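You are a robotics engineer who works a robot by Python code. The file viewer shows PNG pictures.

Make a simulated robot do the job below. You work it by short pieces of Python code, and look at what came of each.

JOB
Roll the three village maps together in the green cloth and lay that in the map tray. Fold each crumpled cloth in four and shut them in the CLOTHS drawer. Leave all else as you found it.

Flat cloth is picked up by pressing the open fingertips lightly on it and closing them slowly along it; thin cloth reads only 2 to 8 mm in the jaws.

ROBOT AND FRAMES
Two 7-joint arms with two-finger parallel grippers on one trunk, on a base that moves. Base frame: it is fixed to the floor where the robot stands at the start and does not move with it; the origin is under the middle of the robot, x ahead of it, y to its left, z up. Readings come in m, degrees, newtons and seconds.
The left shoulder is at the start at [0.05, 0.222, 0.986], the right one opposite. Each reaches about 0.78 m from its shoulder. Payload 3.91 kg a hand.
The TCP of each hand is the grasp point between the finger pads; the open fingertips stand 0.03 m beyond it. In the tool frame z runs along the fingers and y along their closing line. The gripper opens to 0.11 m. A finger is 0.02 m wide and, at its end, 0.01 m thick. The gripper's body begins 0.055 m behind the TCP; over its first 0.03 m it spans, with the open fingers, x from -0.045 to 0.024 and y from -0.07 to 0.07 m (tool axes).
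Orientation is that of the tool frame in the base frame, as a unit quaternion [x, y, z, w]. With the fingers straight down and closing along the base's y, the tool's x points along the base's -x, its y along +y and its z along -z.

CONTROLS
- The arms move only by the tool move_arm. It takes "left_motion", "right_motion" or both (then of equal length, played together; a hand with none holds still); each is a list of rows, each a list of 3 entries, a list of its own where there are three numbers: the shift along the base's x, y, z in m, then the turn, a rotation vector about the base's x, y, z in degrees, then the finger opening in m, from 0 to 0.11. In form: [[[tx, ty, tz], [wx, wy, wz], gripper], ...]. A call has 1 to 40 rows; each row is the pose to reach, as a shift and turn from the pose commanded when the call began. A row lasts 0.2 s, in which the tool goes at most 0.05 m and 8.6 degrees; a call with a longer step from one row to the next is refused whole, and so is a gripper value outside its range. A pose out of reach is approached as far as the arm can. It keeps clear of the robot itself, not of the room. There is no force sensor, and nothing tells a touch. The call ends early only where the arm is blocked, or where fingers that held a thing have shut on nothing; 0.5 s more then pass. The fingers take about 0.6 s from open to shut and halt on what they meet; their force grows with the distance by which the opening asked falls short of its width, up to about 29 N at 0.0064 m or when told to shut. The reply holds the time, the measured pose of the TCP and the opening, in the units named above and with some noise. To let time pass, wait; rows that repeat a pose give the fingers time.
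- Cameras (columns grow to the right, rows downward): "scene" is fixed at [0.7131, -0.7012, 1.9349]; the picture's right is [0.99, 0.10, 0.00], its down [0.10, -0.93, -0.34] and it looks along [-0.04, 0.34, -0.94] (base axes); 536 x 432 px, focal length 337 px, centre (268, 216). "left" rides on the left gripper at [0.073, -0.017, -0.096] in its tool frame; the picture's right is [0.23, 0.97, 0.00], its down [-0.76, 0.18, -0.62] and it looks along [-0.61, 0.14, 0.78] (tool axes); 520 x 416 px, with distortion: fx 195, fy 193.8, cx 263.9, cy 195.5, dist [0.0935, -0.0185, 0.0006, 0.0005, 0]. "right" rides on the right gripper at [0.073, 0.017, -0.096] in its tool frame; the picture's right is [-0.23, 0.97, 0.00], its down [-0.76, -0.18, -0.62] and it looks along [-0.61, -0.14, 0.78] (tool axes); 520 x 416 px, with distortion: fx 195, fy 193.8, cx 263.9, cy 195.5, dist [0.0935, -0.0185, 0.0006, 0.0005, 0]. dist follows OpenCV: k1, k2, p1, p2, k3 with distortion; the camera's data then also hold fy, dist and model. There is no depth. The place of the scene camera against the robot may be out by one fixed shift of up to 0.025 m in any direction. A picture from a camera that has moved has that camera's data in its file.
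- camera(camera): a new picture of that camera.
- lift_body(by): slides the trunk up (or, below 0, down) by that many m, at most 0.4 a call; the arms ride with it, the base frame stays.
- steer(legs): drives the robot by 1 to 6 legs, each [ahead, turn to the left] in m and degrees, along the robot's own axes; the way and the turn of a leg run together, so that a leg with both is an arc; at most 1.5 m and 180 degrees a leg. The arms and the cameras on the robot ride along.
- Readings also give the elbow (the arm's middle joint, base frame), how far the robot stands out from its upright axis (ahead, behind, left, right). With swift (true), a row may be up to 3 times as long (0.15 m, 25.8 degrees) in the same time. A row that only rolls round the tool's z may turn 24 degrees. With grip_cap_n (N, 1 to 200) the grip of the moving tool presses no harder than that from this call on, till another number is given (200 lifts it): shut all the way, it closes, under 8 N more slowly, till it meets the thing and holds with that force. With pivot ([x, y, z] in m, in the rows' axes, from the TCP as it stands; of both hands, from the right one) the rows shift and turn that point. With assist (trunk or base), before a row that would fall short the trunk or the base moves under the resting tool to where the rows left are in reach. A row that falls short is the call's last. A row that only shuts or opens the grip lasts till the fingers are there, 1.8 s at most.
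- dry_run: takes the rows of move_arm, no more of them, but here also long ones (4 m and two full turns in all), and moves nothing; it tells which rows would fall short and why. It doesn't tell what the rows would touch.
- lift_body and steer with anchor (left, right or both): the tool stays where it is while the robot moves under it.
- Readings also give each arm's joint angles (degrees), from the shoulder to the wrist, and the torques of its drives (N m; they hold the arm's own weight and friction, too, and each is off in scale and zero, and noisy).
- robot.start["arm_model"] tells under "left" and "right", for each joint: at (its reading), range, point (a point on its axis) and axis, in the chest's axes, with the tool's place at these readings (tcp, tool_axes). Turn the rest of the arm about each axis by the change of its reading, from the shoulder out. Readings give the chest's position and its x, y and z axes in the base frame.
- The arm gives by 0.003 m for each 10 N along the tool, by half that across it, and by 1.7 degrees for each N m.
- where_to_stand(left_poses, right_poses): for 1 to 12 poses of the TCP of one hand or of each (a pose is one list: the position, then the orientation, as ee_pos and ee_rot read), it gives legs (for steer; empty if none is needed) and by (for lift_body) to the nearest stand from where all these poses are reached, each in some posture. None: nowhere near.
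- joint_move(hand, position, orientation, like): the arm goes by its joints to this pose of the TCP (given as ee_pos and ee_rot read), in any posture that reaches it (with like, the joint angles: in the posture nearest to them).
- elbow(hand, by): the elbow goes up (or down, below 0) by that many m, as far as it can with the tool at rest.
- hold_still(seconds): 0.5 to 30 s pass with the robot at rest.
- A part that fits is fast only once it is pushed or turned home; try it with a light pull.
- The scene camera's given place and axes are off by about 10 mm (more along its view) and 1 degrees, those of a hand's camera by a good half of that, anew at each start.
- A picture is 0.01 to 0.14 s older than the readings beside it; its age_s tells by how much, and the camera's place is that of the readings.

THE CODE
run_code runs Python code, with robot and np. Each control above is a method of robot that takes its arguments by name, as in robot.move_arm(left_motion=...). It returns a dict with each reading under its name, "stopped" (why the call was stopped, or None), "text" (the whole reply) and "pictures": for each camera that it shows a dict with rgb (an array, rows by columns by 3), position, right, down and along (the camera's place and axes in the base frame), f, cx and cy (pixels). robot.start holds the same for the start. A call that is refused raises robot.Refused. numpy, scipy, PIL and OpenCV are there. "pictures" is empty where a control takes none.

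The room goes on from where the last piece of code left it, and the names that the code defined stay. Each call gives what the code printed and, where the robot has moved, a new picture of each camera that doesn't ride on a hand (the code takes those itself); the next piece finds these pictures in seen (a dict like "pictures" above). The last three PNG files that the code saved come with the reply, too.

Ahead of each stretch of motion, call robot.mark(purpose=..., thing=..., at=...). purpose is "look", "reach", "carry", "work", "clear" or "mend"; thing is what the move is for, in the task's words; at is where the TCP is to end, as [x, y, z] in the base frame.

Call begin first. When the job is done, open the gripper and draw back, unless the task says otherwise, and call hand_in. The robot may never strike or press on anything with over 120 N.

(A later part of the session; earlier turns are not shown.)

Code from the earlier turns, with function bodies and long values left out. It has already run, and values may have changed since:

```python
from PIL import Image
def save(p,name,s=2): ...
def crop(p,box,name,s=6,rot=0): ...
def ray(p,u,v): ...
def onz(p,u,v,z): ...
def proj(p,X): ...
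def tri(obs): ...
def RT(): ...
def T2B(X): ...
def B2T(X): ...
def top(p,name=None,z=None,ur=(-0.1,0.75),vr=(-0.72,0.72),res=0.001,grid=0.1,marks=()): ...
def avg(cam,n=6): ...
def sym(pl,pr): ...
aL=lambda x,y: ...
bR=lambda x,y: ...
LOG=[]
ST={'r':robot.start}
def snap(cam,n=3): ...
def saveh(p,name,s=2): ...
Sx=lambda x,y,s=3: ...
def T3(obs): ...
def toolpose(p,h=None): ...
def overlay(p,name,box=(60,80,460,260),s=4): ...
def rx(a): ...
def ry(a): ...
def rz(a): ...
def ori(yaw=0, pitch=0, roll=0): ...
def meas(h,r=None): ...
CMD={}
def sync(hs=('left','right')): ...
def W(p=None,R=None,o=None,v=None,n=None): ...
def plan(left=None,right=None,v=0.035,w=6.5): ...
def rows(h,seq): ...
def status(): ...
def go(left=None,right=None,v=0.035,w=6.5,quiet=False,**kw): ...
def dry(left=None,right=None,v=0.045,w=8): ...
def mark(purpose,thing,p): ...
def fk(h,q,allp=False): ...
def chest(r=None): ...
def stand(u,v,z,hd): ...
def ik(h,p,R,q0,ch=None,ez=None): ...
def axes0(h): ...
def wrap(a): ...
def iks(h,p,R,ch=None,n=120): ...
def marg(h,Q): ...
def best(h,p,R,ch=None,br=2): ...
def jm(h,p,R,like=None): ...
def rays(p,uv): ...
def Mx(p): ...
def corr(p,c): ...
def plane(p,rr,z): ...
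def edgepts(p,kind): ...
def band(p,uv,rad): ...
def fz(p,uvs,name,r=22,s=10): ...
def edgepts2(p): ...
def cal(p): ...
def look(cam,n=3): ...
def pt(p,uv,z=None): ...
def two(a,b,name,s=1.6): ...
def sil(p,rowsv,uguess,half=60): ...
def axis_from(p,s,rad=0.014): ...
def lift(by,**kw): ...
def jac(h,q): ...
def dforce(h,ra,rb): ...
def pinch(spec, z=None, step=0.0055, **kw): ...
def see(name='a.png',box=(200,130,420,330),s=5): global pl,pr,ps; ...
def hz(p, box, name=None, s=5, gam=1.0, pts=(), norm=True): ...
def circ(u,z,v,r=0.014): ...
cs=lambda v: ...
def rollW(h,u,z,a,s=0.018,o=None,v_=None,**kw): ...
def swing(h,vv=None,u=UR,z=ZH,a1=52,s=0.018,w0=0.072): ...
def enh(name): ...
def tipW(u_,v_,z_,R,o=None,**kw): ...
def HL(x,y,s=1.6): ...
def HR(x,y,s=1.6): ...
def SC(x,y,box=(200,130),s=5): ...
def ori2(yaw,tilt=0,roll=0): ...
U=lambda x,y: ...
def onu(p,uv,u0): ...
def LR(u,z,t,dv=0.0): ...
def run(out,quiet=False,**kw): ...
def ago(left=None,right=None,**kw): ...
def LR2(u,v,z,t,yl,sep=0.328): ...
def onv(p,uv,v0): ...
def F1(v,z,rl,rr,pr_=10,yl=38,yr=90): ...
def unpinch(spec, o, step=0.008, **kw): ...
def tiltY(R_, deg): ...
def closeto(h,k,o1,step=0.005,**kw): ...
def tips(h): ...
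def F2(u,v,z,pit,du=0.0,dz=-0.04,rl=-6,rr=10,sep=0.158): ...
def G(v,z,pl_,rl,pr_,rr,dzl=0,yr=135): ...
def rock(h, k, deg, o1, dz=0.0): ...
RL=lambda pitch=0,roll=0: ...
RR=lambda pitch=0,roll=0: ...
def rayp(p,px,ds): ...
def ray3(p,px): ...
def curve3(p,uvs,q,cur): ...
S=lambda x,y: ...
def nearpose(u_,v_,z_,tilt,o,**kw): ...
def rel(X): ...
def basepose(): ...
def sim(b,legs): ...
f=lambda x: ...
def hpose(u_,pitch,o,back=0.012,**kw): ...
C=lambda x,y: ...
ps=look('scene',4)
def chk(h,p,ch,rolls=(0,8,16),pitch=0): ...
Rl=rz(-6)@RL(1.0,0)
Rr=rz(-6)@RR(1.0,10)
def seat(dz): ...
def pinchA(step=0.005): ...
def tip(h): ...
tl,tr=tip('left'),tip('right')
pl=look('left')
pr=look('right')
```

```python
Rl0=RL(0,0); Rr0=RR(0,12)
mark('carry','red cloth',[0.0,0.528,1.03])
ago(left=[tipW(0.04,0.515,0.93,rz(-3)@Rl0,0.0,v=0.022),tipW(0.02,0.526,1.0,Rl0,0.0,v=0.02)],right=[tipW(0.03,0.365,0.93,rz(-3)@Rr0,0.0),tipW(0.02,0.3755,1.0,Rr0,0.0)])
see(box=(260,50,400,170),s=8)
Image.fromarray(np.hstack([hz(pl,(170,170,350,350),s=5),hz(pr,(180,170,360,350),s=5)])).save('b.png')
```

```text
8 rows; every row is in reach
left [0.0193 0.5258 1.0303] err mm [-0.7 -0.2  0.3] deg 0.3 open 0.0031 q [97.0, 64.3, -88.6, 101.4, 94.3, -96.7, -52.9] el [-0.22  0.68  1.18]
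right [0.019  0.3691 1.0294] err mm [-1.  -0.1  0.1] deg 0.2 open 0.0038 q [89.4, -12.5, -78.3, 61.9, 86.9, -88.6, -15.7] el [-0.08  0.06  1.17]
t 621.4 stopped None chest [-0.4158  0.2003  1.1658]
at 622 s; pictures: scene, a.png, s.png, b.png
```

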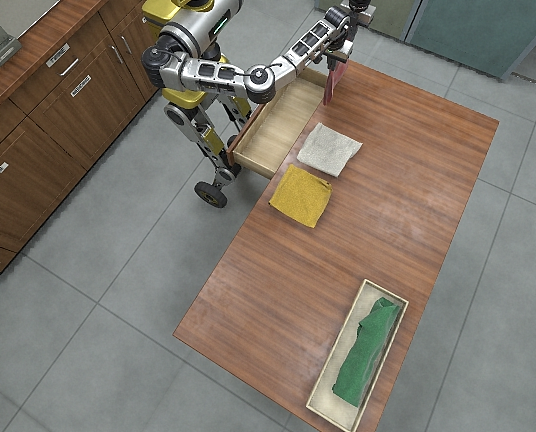

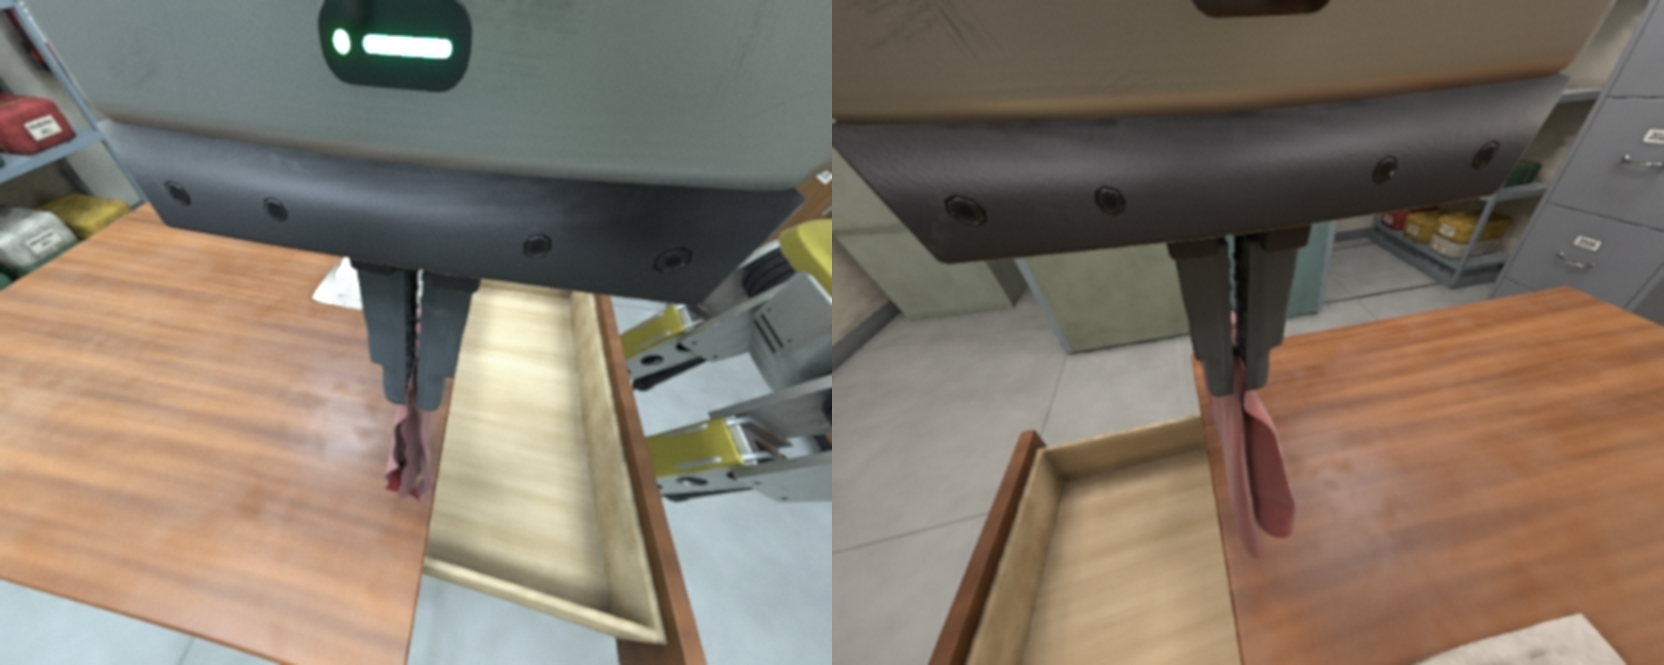

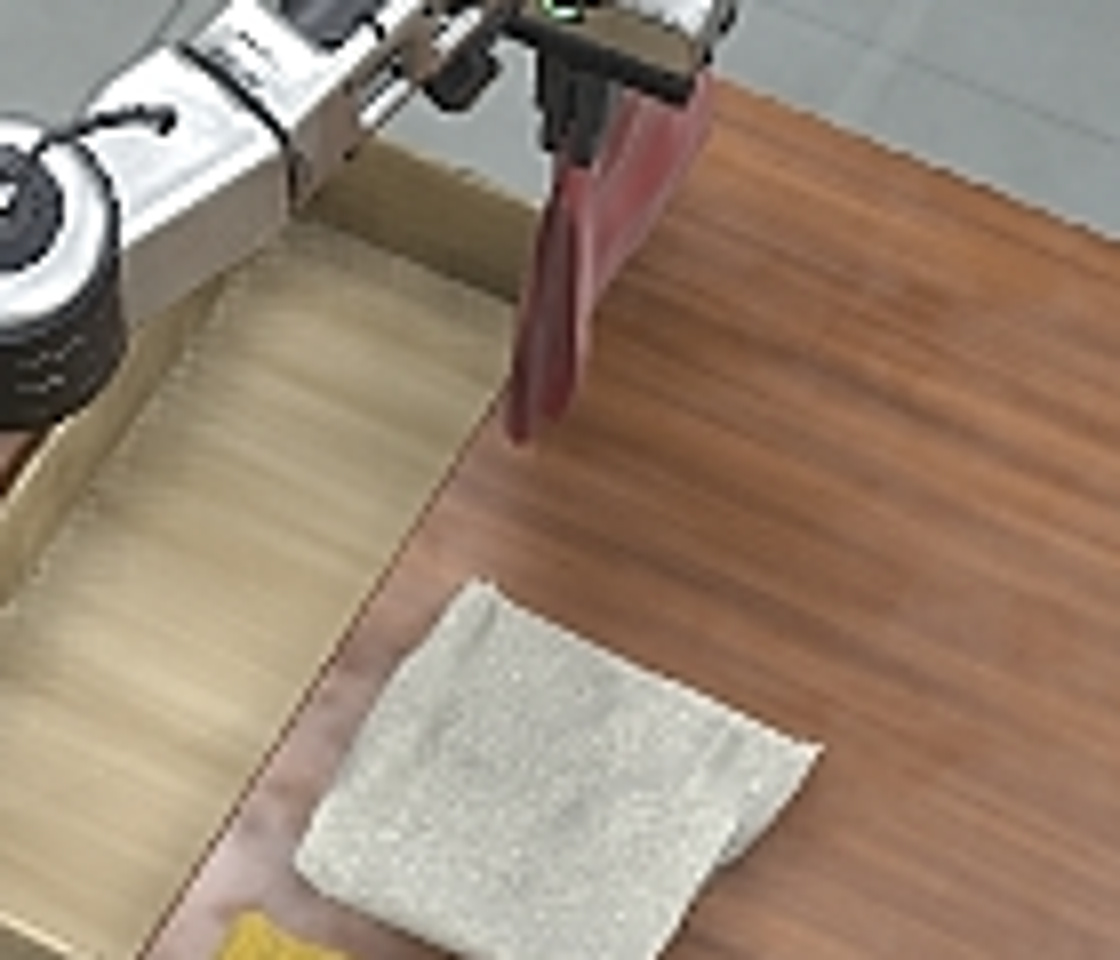

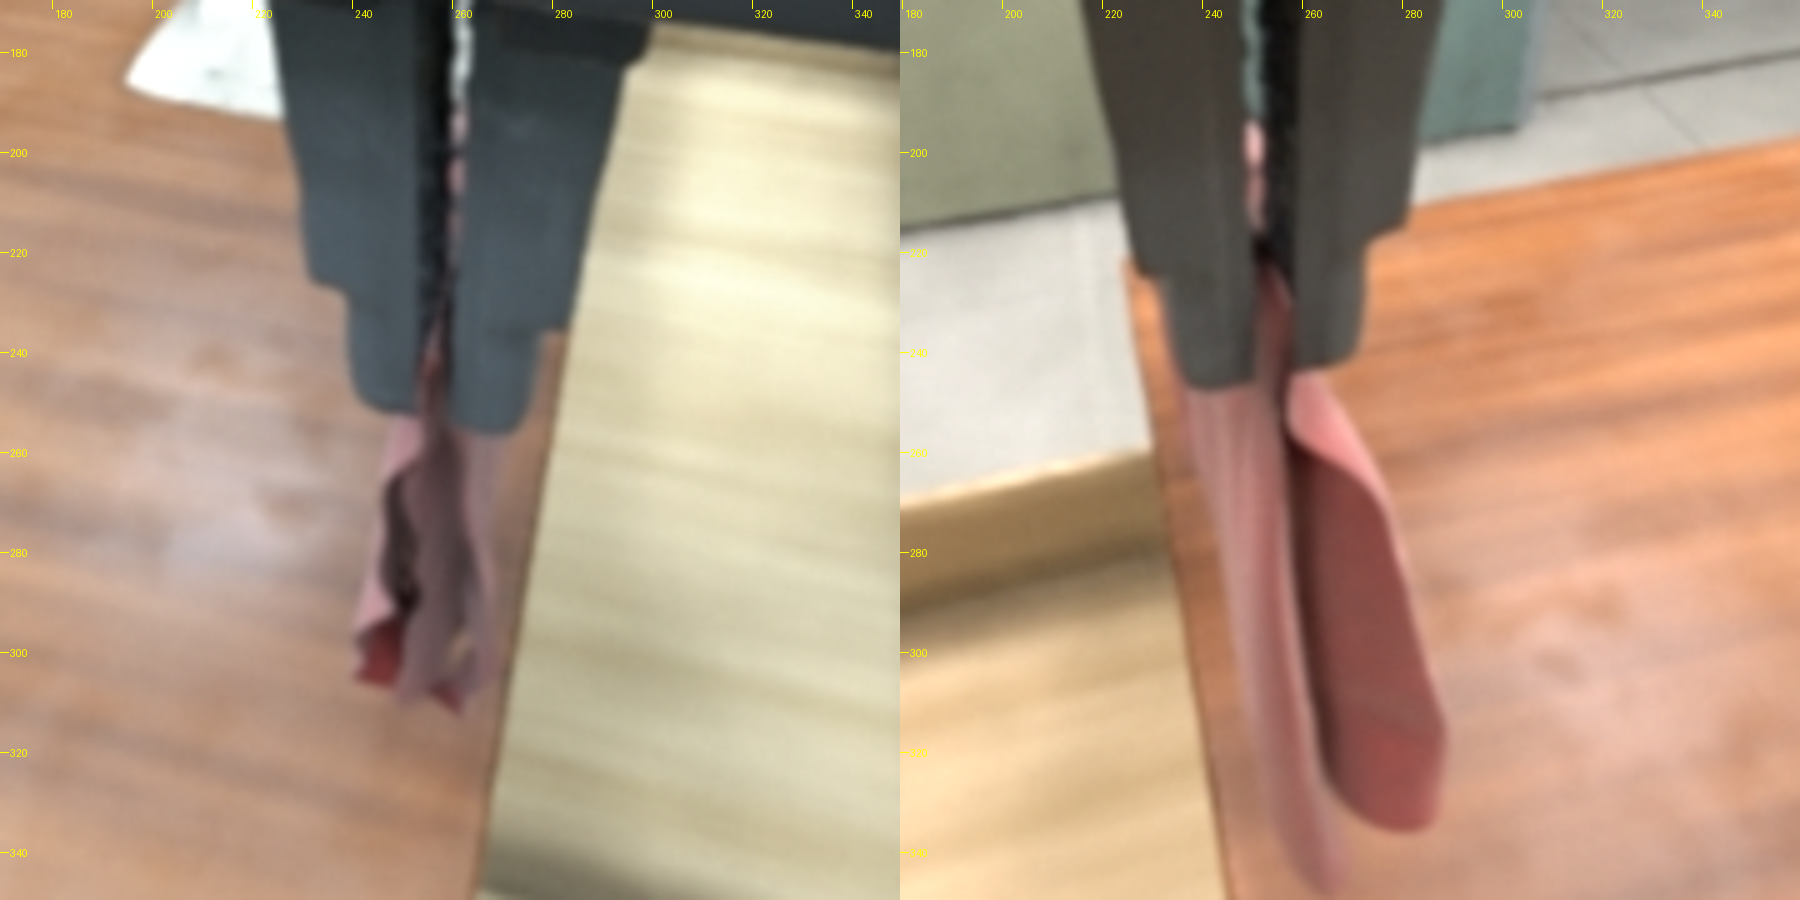

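```python
print('near half',T3([(pr,*U(265,348)),(ps,324.5,104.9)]))
print('far half',T3([(pr,*U(280,336)),(ps,329.5,102)]))
for v_ in (0.54,0.52): print([onv(pl,U(*a),v_) for a in [(241,305),(250,311),(261,312),(268,306)]])
hz(pl,(250,160,440,416),'a.png',s=5); hz(pr,(60,240,260,416),'b.png',s=6)
```

```text
near half (array([0.0252, 0.3645, 0.8147]), [0.0034, 0.0034])
far half (array([0.0432, 0.3631, 0.8433]), [0.0035, 0.0035])
[array([0.0376, 0.54  , 0.8761]), array([0.0268, 0.54  , 0.8597]), array([0.013 , 0.54  , 0.8682]), array([0.0059, 0.54  , 0.899 ])]
[array([0.0479, 0.52  , 0.7965]), array([0.0337, 0.52  , 0.7749]), array([0.0155, 0.52  , 0.7861]), array([0.0062, 0.52  , 0.8268])]
at 622 s; pictures: a.png, b.png
```

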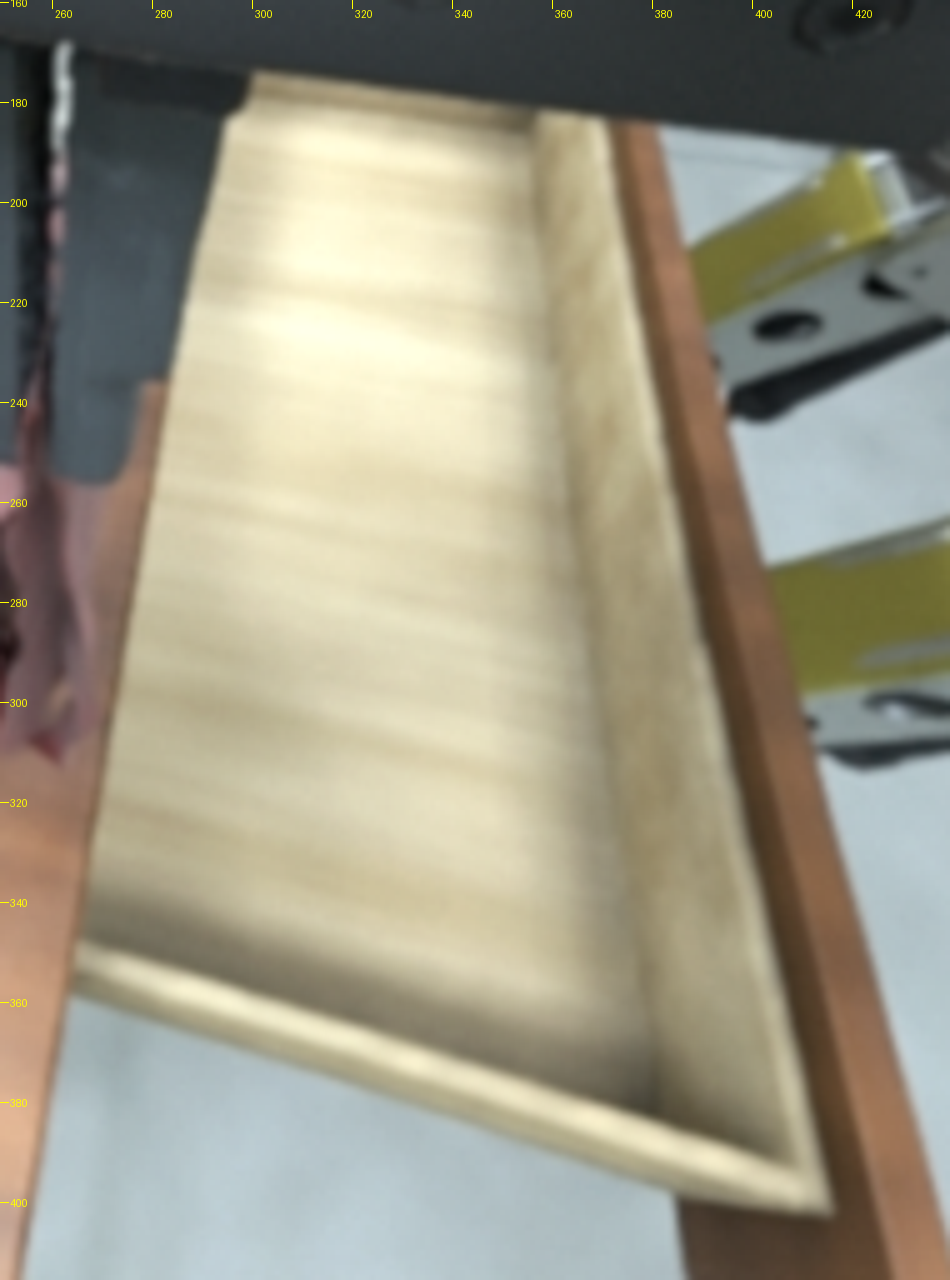

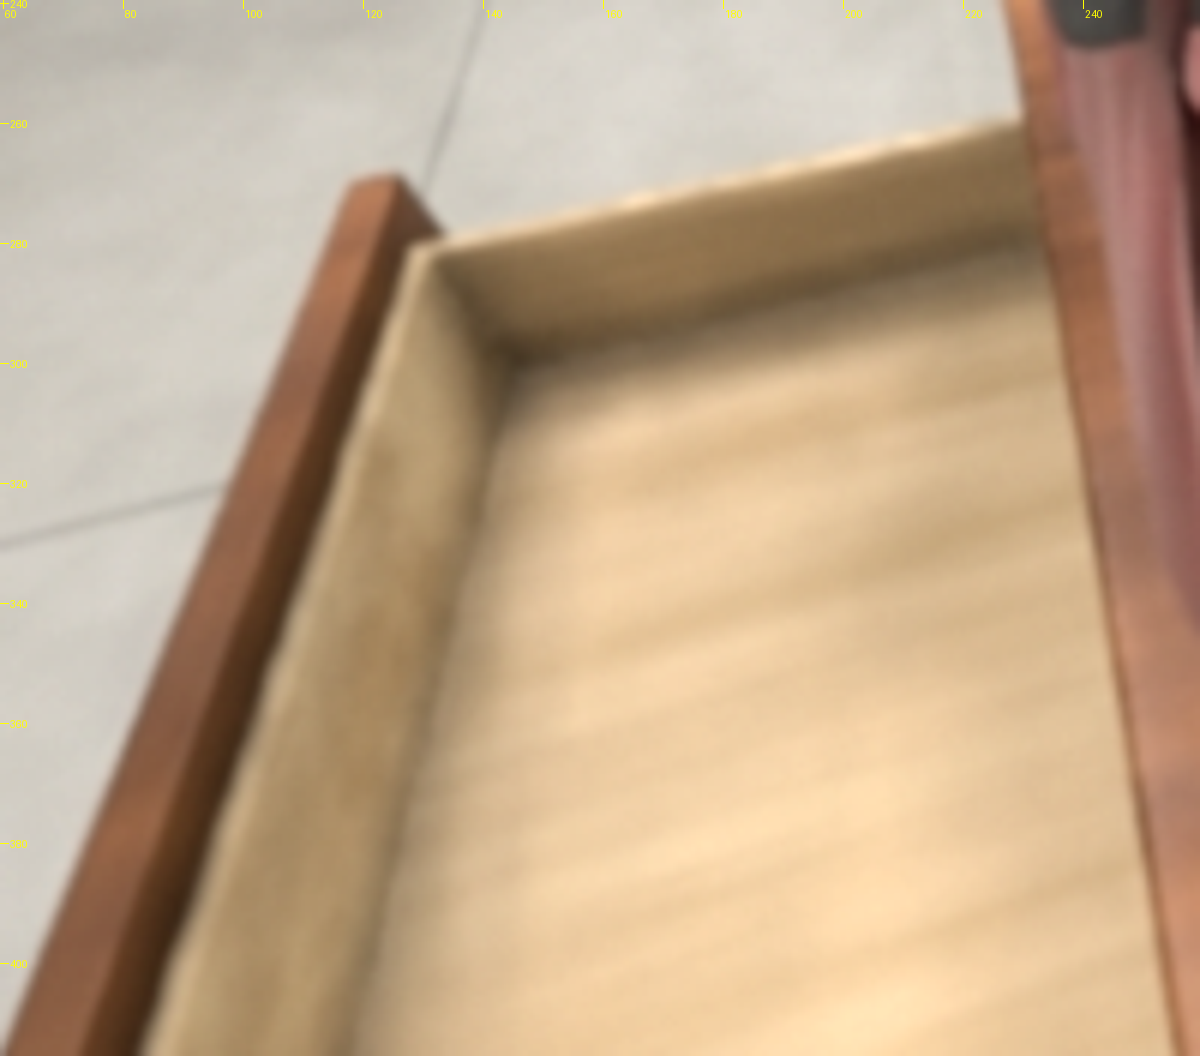

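```python
X,e=T3([(pl,*U(407.5,393.5)),(pr,*U(131.5,282.5))]); print('inner top corner',X,e)
X2,e=T3([(pl,*U(415.5,402)),(pr,*U(128,280))]); print('outer top corner',X2,e)
print('floor corner by u',onu(pr,U(145,299),X[0]),'by v',onv(pr,U(145,299),X[1]))
print('floor front edge L',[onu(pl,U(*a),X[0]) for a in [(380,365),(366,270),(357,187)]])
print('floor front edge R',[onu(pr,U(*a),X[0]) for a in [(130,360),(118,410)]])
print('left wall floor',[onv(pr,U(*a),X[1]) for a in [(190,289),(230,280)]],'left wall top',[pt(pl,U(*a),X[2]) for a in [(266,348),(340,371)]])
print('front top',T3([(pr,*U(126,268.5)),(ps,180+584/5-.5,10+232/5-.5)]))
for z in (0.755,0.762,0.768): print(z,pt(pr,U(126,268.5),z),pt(pr,U(117.5,270),z),pt(pl,U(406,310),z),pt(pl,U(413,310),z))
print('right wall floor',[pt(pl,U(*a),0.675) for a in [(302,178),(355,186)]])
```

```text
inner top corner [-0.1977  0.5601  0.7542] [0.0015, 0.0015]
outer top corner [-0.2044  0.5665  0.7564] [0.0017, 0.0017]
floor corner by u [-0.1977  0.5599  0.6901] by v [-0.1978  0.5601  0.6898]
floor front edge L [array([-0.1977,  0.5258,  0.6873]), array([-0.1977,  0.349 ,  0.6888]), array([-0.1977,  0.0642,  0.6968])]
floor front edge R [array([-0.1977,  0.4457,  0.6929]), array([-0.1977,  0.3839,  0.6932])]
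left wall floor [array([-0.1044,  0.5601,  0.6851]), array([-0.0113,  0.5601,  0.6821])] left wall top [array([-0.0018,  0.5598,  0.7542]), array([-0.1106,  0.5597,  0.7542])]
front top (array([-0.2224,  0.605 ,  0.7477]), [0.002, 0.002])
0.755 [-0.2187  0.6007  0.755 ] [-0.2346  0.6016  0.755 ] [-0.2209  0.4472  0.755 ] [-0.2318  0.4442  0.755 ]
0.762 [-0.2142  0.5941  0.762 ] [-0.2299  0.595   0.762 ] [-0.2166  0.4501  0.762 ] [-0.2273  0.4472  0.762 ]
0.768 [-0.2104  0.5884  0.768 ] [-0.2258  0.5893  0.768 ] [-0.213   0.4526  0.768 ] [-0.2235  0.4497  0.768 ]
right wall floor [array([-0.0282,  0.0279,  0.675 ]), array([-0.2021,  0.0329,  0.675 ])]
at 622 s; pictures: none, as the robot has not moved
```

```python
sc=[cal(p) for p in LOG[-40:] if p['cam']=='scene']
print([p['r']['time_s'] for p in sc])
ims=[top(p,None,z=0.762,ur=(-0.45,0.05),vr=(-0.05,0.65),res=0.0015) for p in sc[-3:]]
Image.fromarray(np.hstack(ims)).save('t.png')
for a,v_ in [((421,191),0.2-0.152),((427,207),0.2-0.086),((452,262),0.286),((462,292),0.352)]: print(onv(pl,U(*a),v_))
print(ST['r']['stands out']); hz(pl,(370,130,520,340),'a.png',s=5)
```

```text
[580.1, 582.3, 582.3, 587.4, 595.1, 600.5, 602.7, 614.3, 621.4]
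[-0.3728  0.048   0.6991]
[-0.3723  0.114   0.698 ]
[-0.376  0.286  0.697]
[-0.3764  0.352   0.6894]
[0.49, 0.29, 0.54, 0.29]
at 622 s; pictures: t.png, a.png
```

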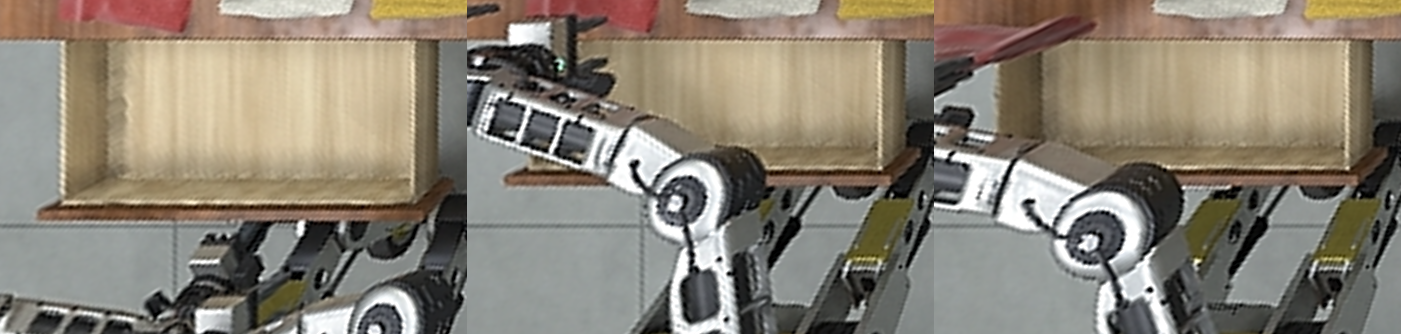

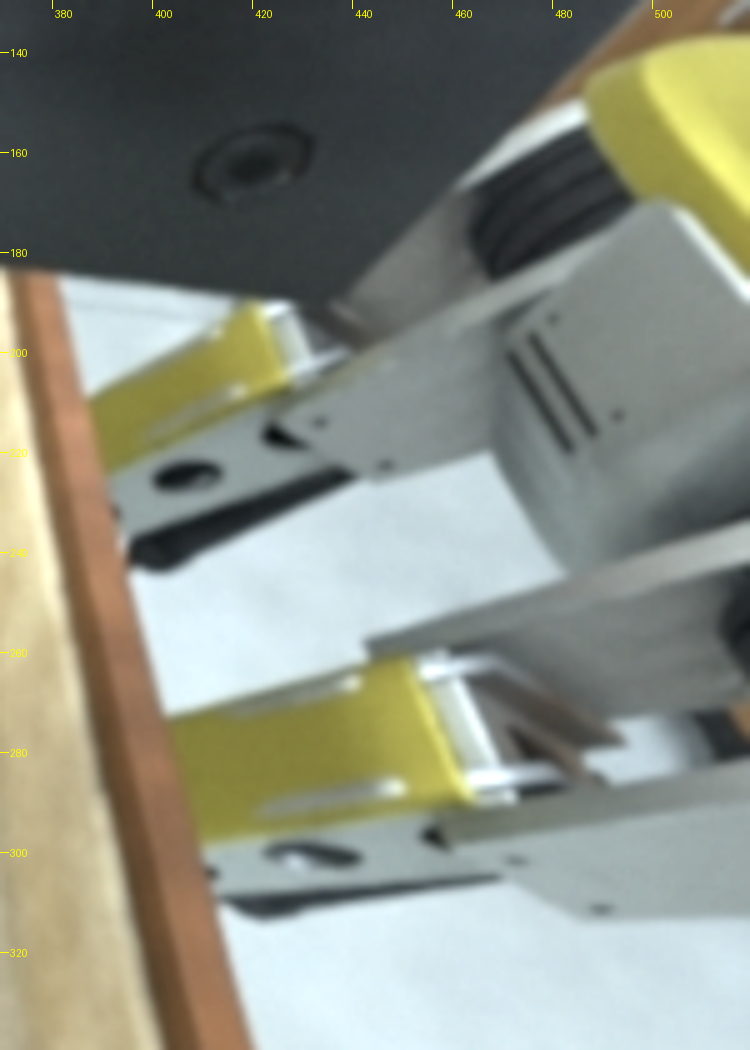

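```python
ZF=0.69
def both(path,vl,vr,rl=0,rr=0,o=0.0):
    L=[];R=[]
    for a in path:
        u_,z_=a[:2]; pi_=a[2] if len(a)>2 else 0; v_=a[3] if len(a)>3 else None
        L.append(tipW(u_,vl,z_,RL(pi_,rl),o,v=v_)); R.append(tipW(u_,vr,z_,RR(pi_,rr),o,v=v_))
    return dict(left=L,right=R)
down=[(-0.035,0.99,0,0.02),(-0.04,0.935,0,0.02),(-0.016,0.884,0,0.016)]
lay=[(-0.05,0.868,0,0.03),(-0.10,0.828,-2,0.03),(-0.148,0.772,-5,0.028),(-0.170,0.735,-7,0.02),(-0.178,0.711,-8,0.014)]
dry(**both(down+lay,0.524,0.3735,0,12))
mark('carry','red cloth',[-0.016,0.524,0.914])
ago(**both(down,0.524,0.3735,0,12))
see(box=(260,50,400,170),s=8)
Image.fromarray(np.hstack([hz(pl,(170,170,350,350),s=5),hz(pr,(180,170,360,370),s=5)[:900]])).save('b.png')
```

```text
19 rows; every row is in reach
10 rows; every row is in reach
left [-0.0164  0.5242  0.9139] err mm [-0.4  0.2 -0.1] deg 0.1 open 0.0031 q [85.3, 69.4, -96.5, 109.7, 84.8, -80.3, -49.3] el [-0.24  0.69  1.15]
right [-0.0164  0.3673  0.9135] err mm [-0.4  0.1  0.2] deg 0.3 open 0.0038 q [76.5, -9.3, -86.8, 71.7, 77.5, -79.1, -9.4] el [-0.08  0.05  1.1 ]
t 625.7 stopped None chest [-0.4158  0.2003  1.1662]
at 626 s; pictures: scene, a.png, s.png, b.png
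```

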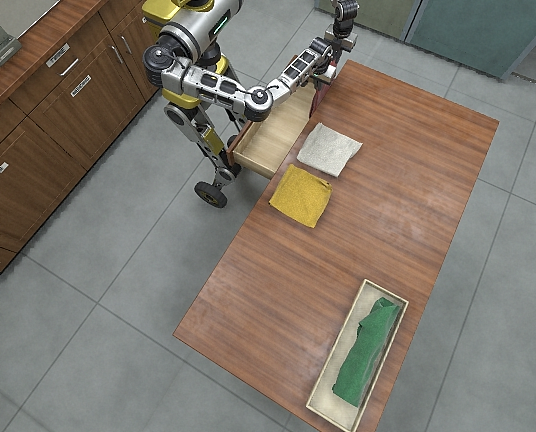

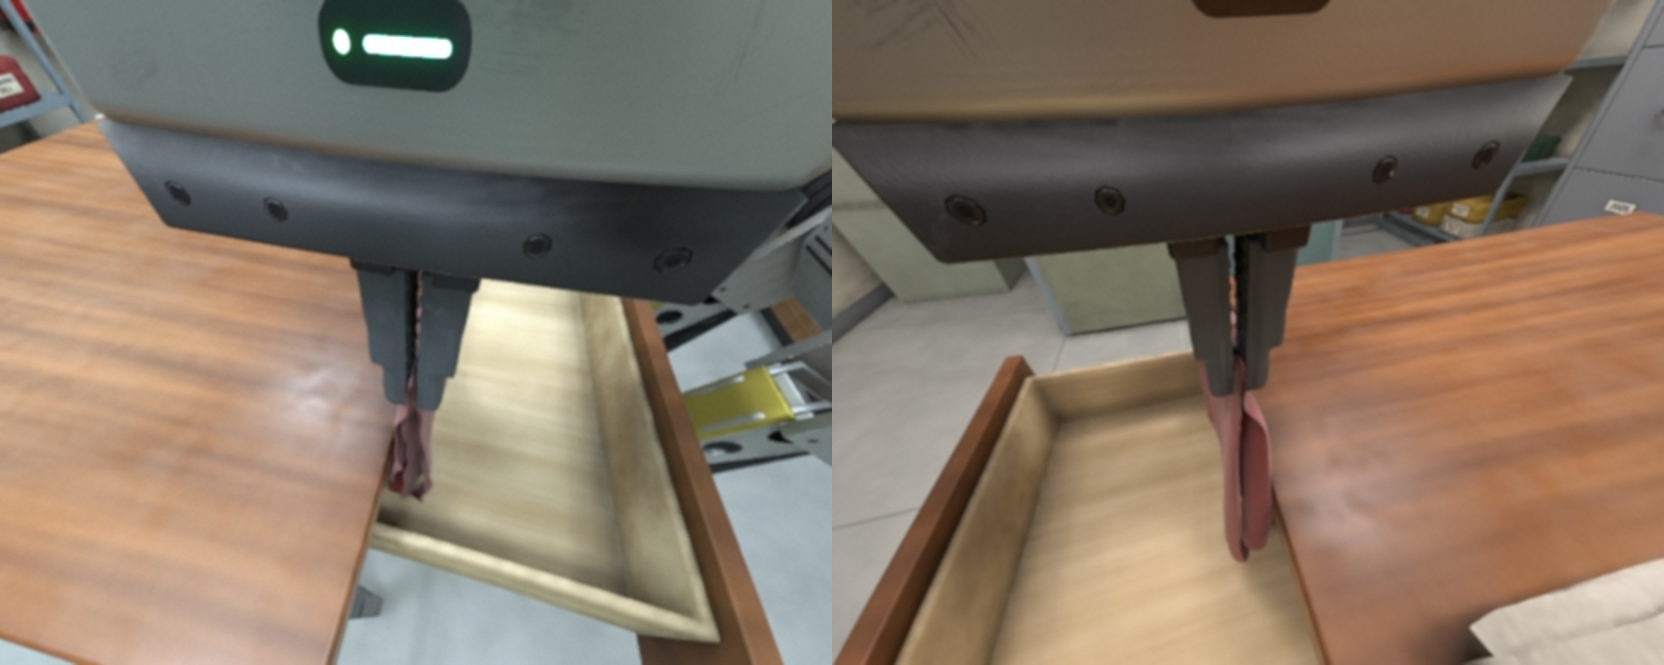

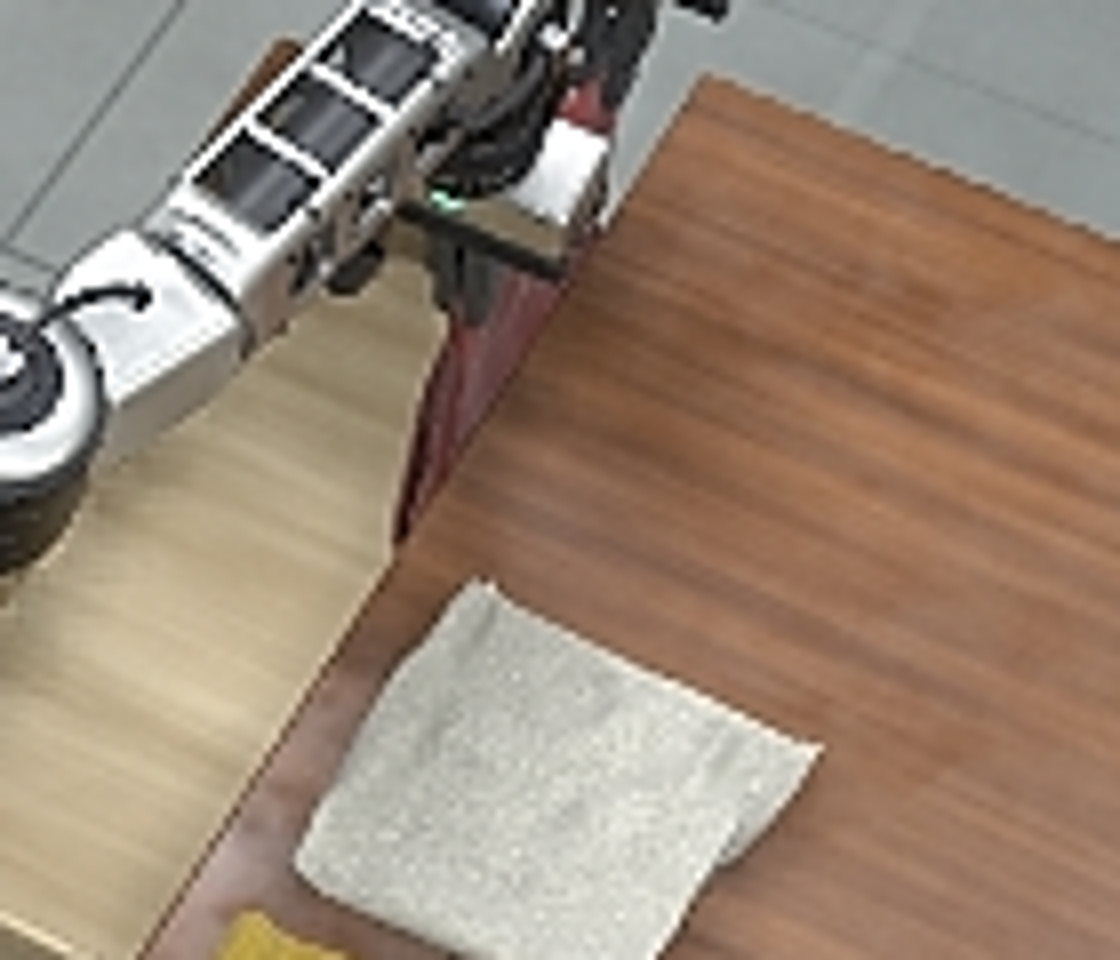

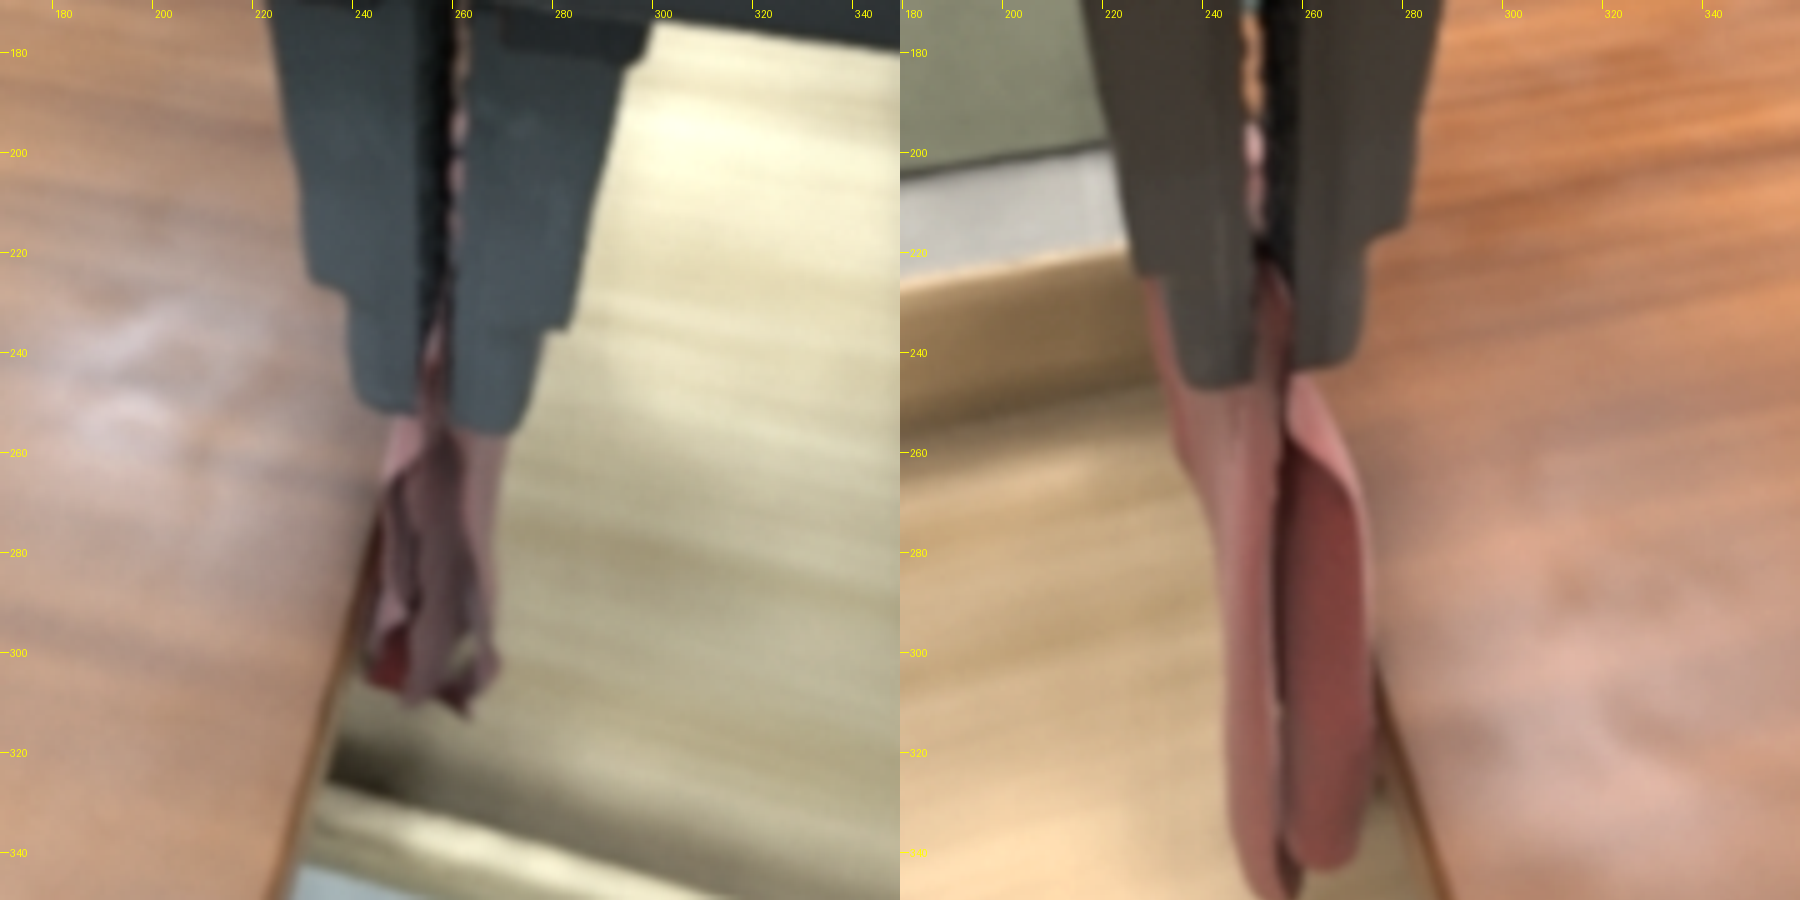

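```python
print(T3([(pr,*U(256,351)),(ps,260+399/8-.5,50+545/8-.5)]))
for v_ in (0.355,0.36,0.365,0.37): print(v_,onv(pr,U(256,351),v_),onv(pr,U(265,344),v_))
print(T3([(pr,*U(244,300)),(ps,260+418/8-.5,50+420/8-.5)]))
hz(pr,(190,260,330,400),'b.png',s=7); crop(ps,(295,80,335,130),'s.png',20)
```

```text
(array([-0.0244,  0.3572,  0.711 ]), [0.0007, 0.0007])
0.355 [-0.0251  0.355   0.7166] [-0.0142  0.355   0.7291]
0.36 [-0.0246  0.36    0.7004] [-0.0129  0.36    0.7136]
0.365 [-0.024   0.365   0.6842] [-0.0117  0.365   0.6982]
0.37 [-0.0234  0.37    0.668 ] [-0.0104  0.37    0.6828]
(array([-0.0302,  0.3776,  0.7879]), [0.0017, 0.0017])
at 626 s; pictures: b.png, s.png
```

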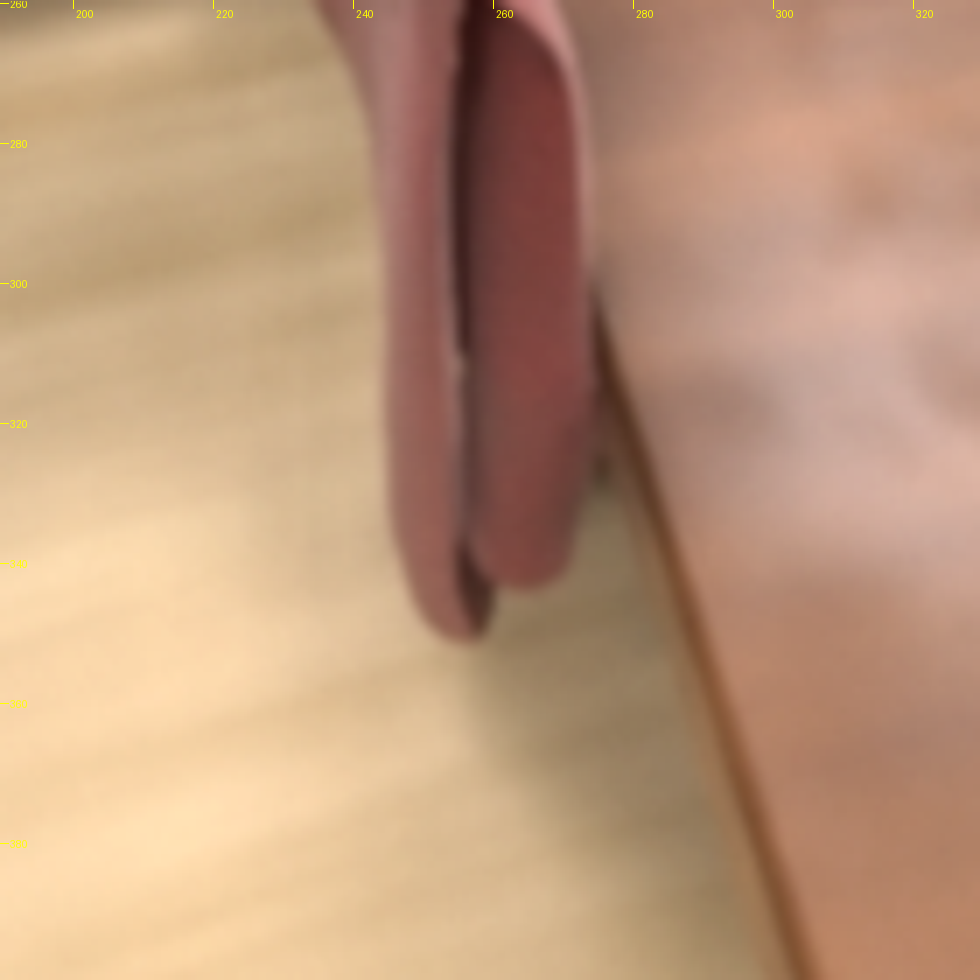

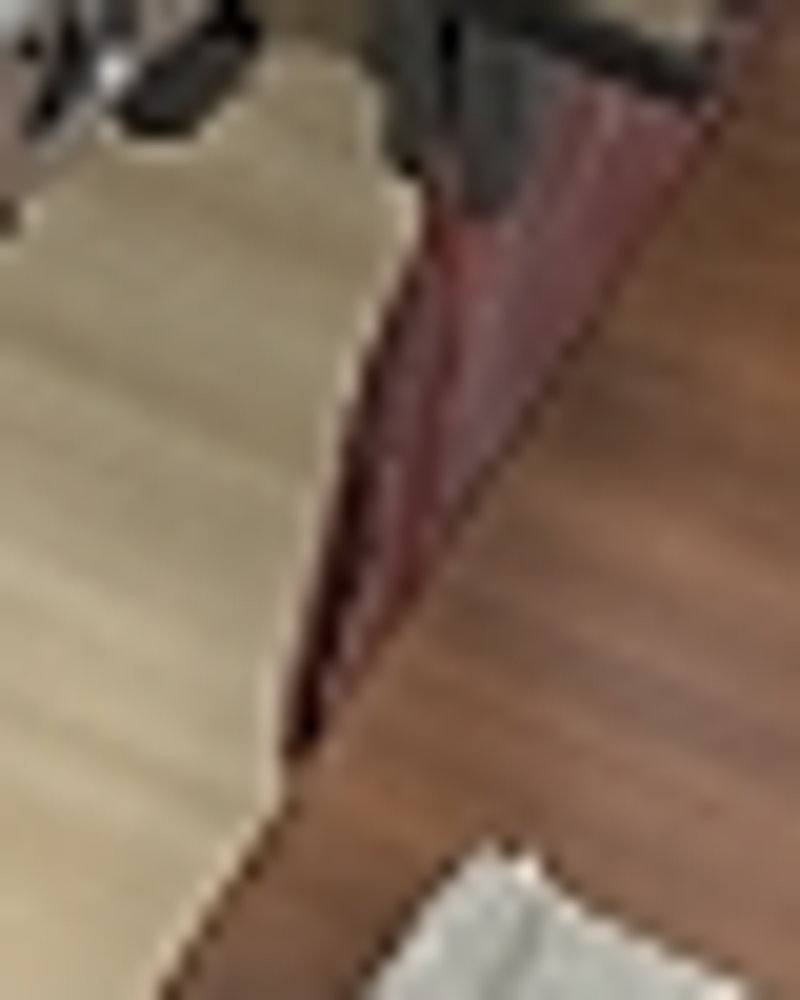

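```python
lay=[(-0.030,0.869,0,0.024),(-0.056,0.85,0,0.026),(-0.070,0.82,-1,0.024),(-0.10,0.785,-3,0.026),(-0.148,0.744,-6,0.024)]
mark('carry','red cloth',[-0.174,0.524,0.741])
ago(**both(lay,0.524,0.3735,0,12))
see(box=(260,50,400,170),s=8)
Image.fromarray(np.hstack([hz(pl,(90,160,320,340),s=4),hz(pr,(200,160,450,340),s=4)])).save('b.png')
```

```text
8 rows; every row is in reach
left [-0.1448  0.5239  0.7739] err mm [ 0.1 -0.1  0.1] deg 0.1 open 0.0031 q [65.4, 75.2, -107.3, 119.1, 66.7, -62.4, -39.8] el [-0.28  0.71  1.12]
right [-0.1452  0.3679  0.7734] err mm [-0.3  0.6  0.2] deg 0.2 open 0.0038 q [60.2, -9.3, -101.7, 80.8, 66.4, -67.5, 5.2] el [-0.11  0.05  1.02]
t 628.2 stopped None chest [-0.4157  0.2002  1.1657]
at 628 s; pictures: scene, a.png, s.png, b.png
```

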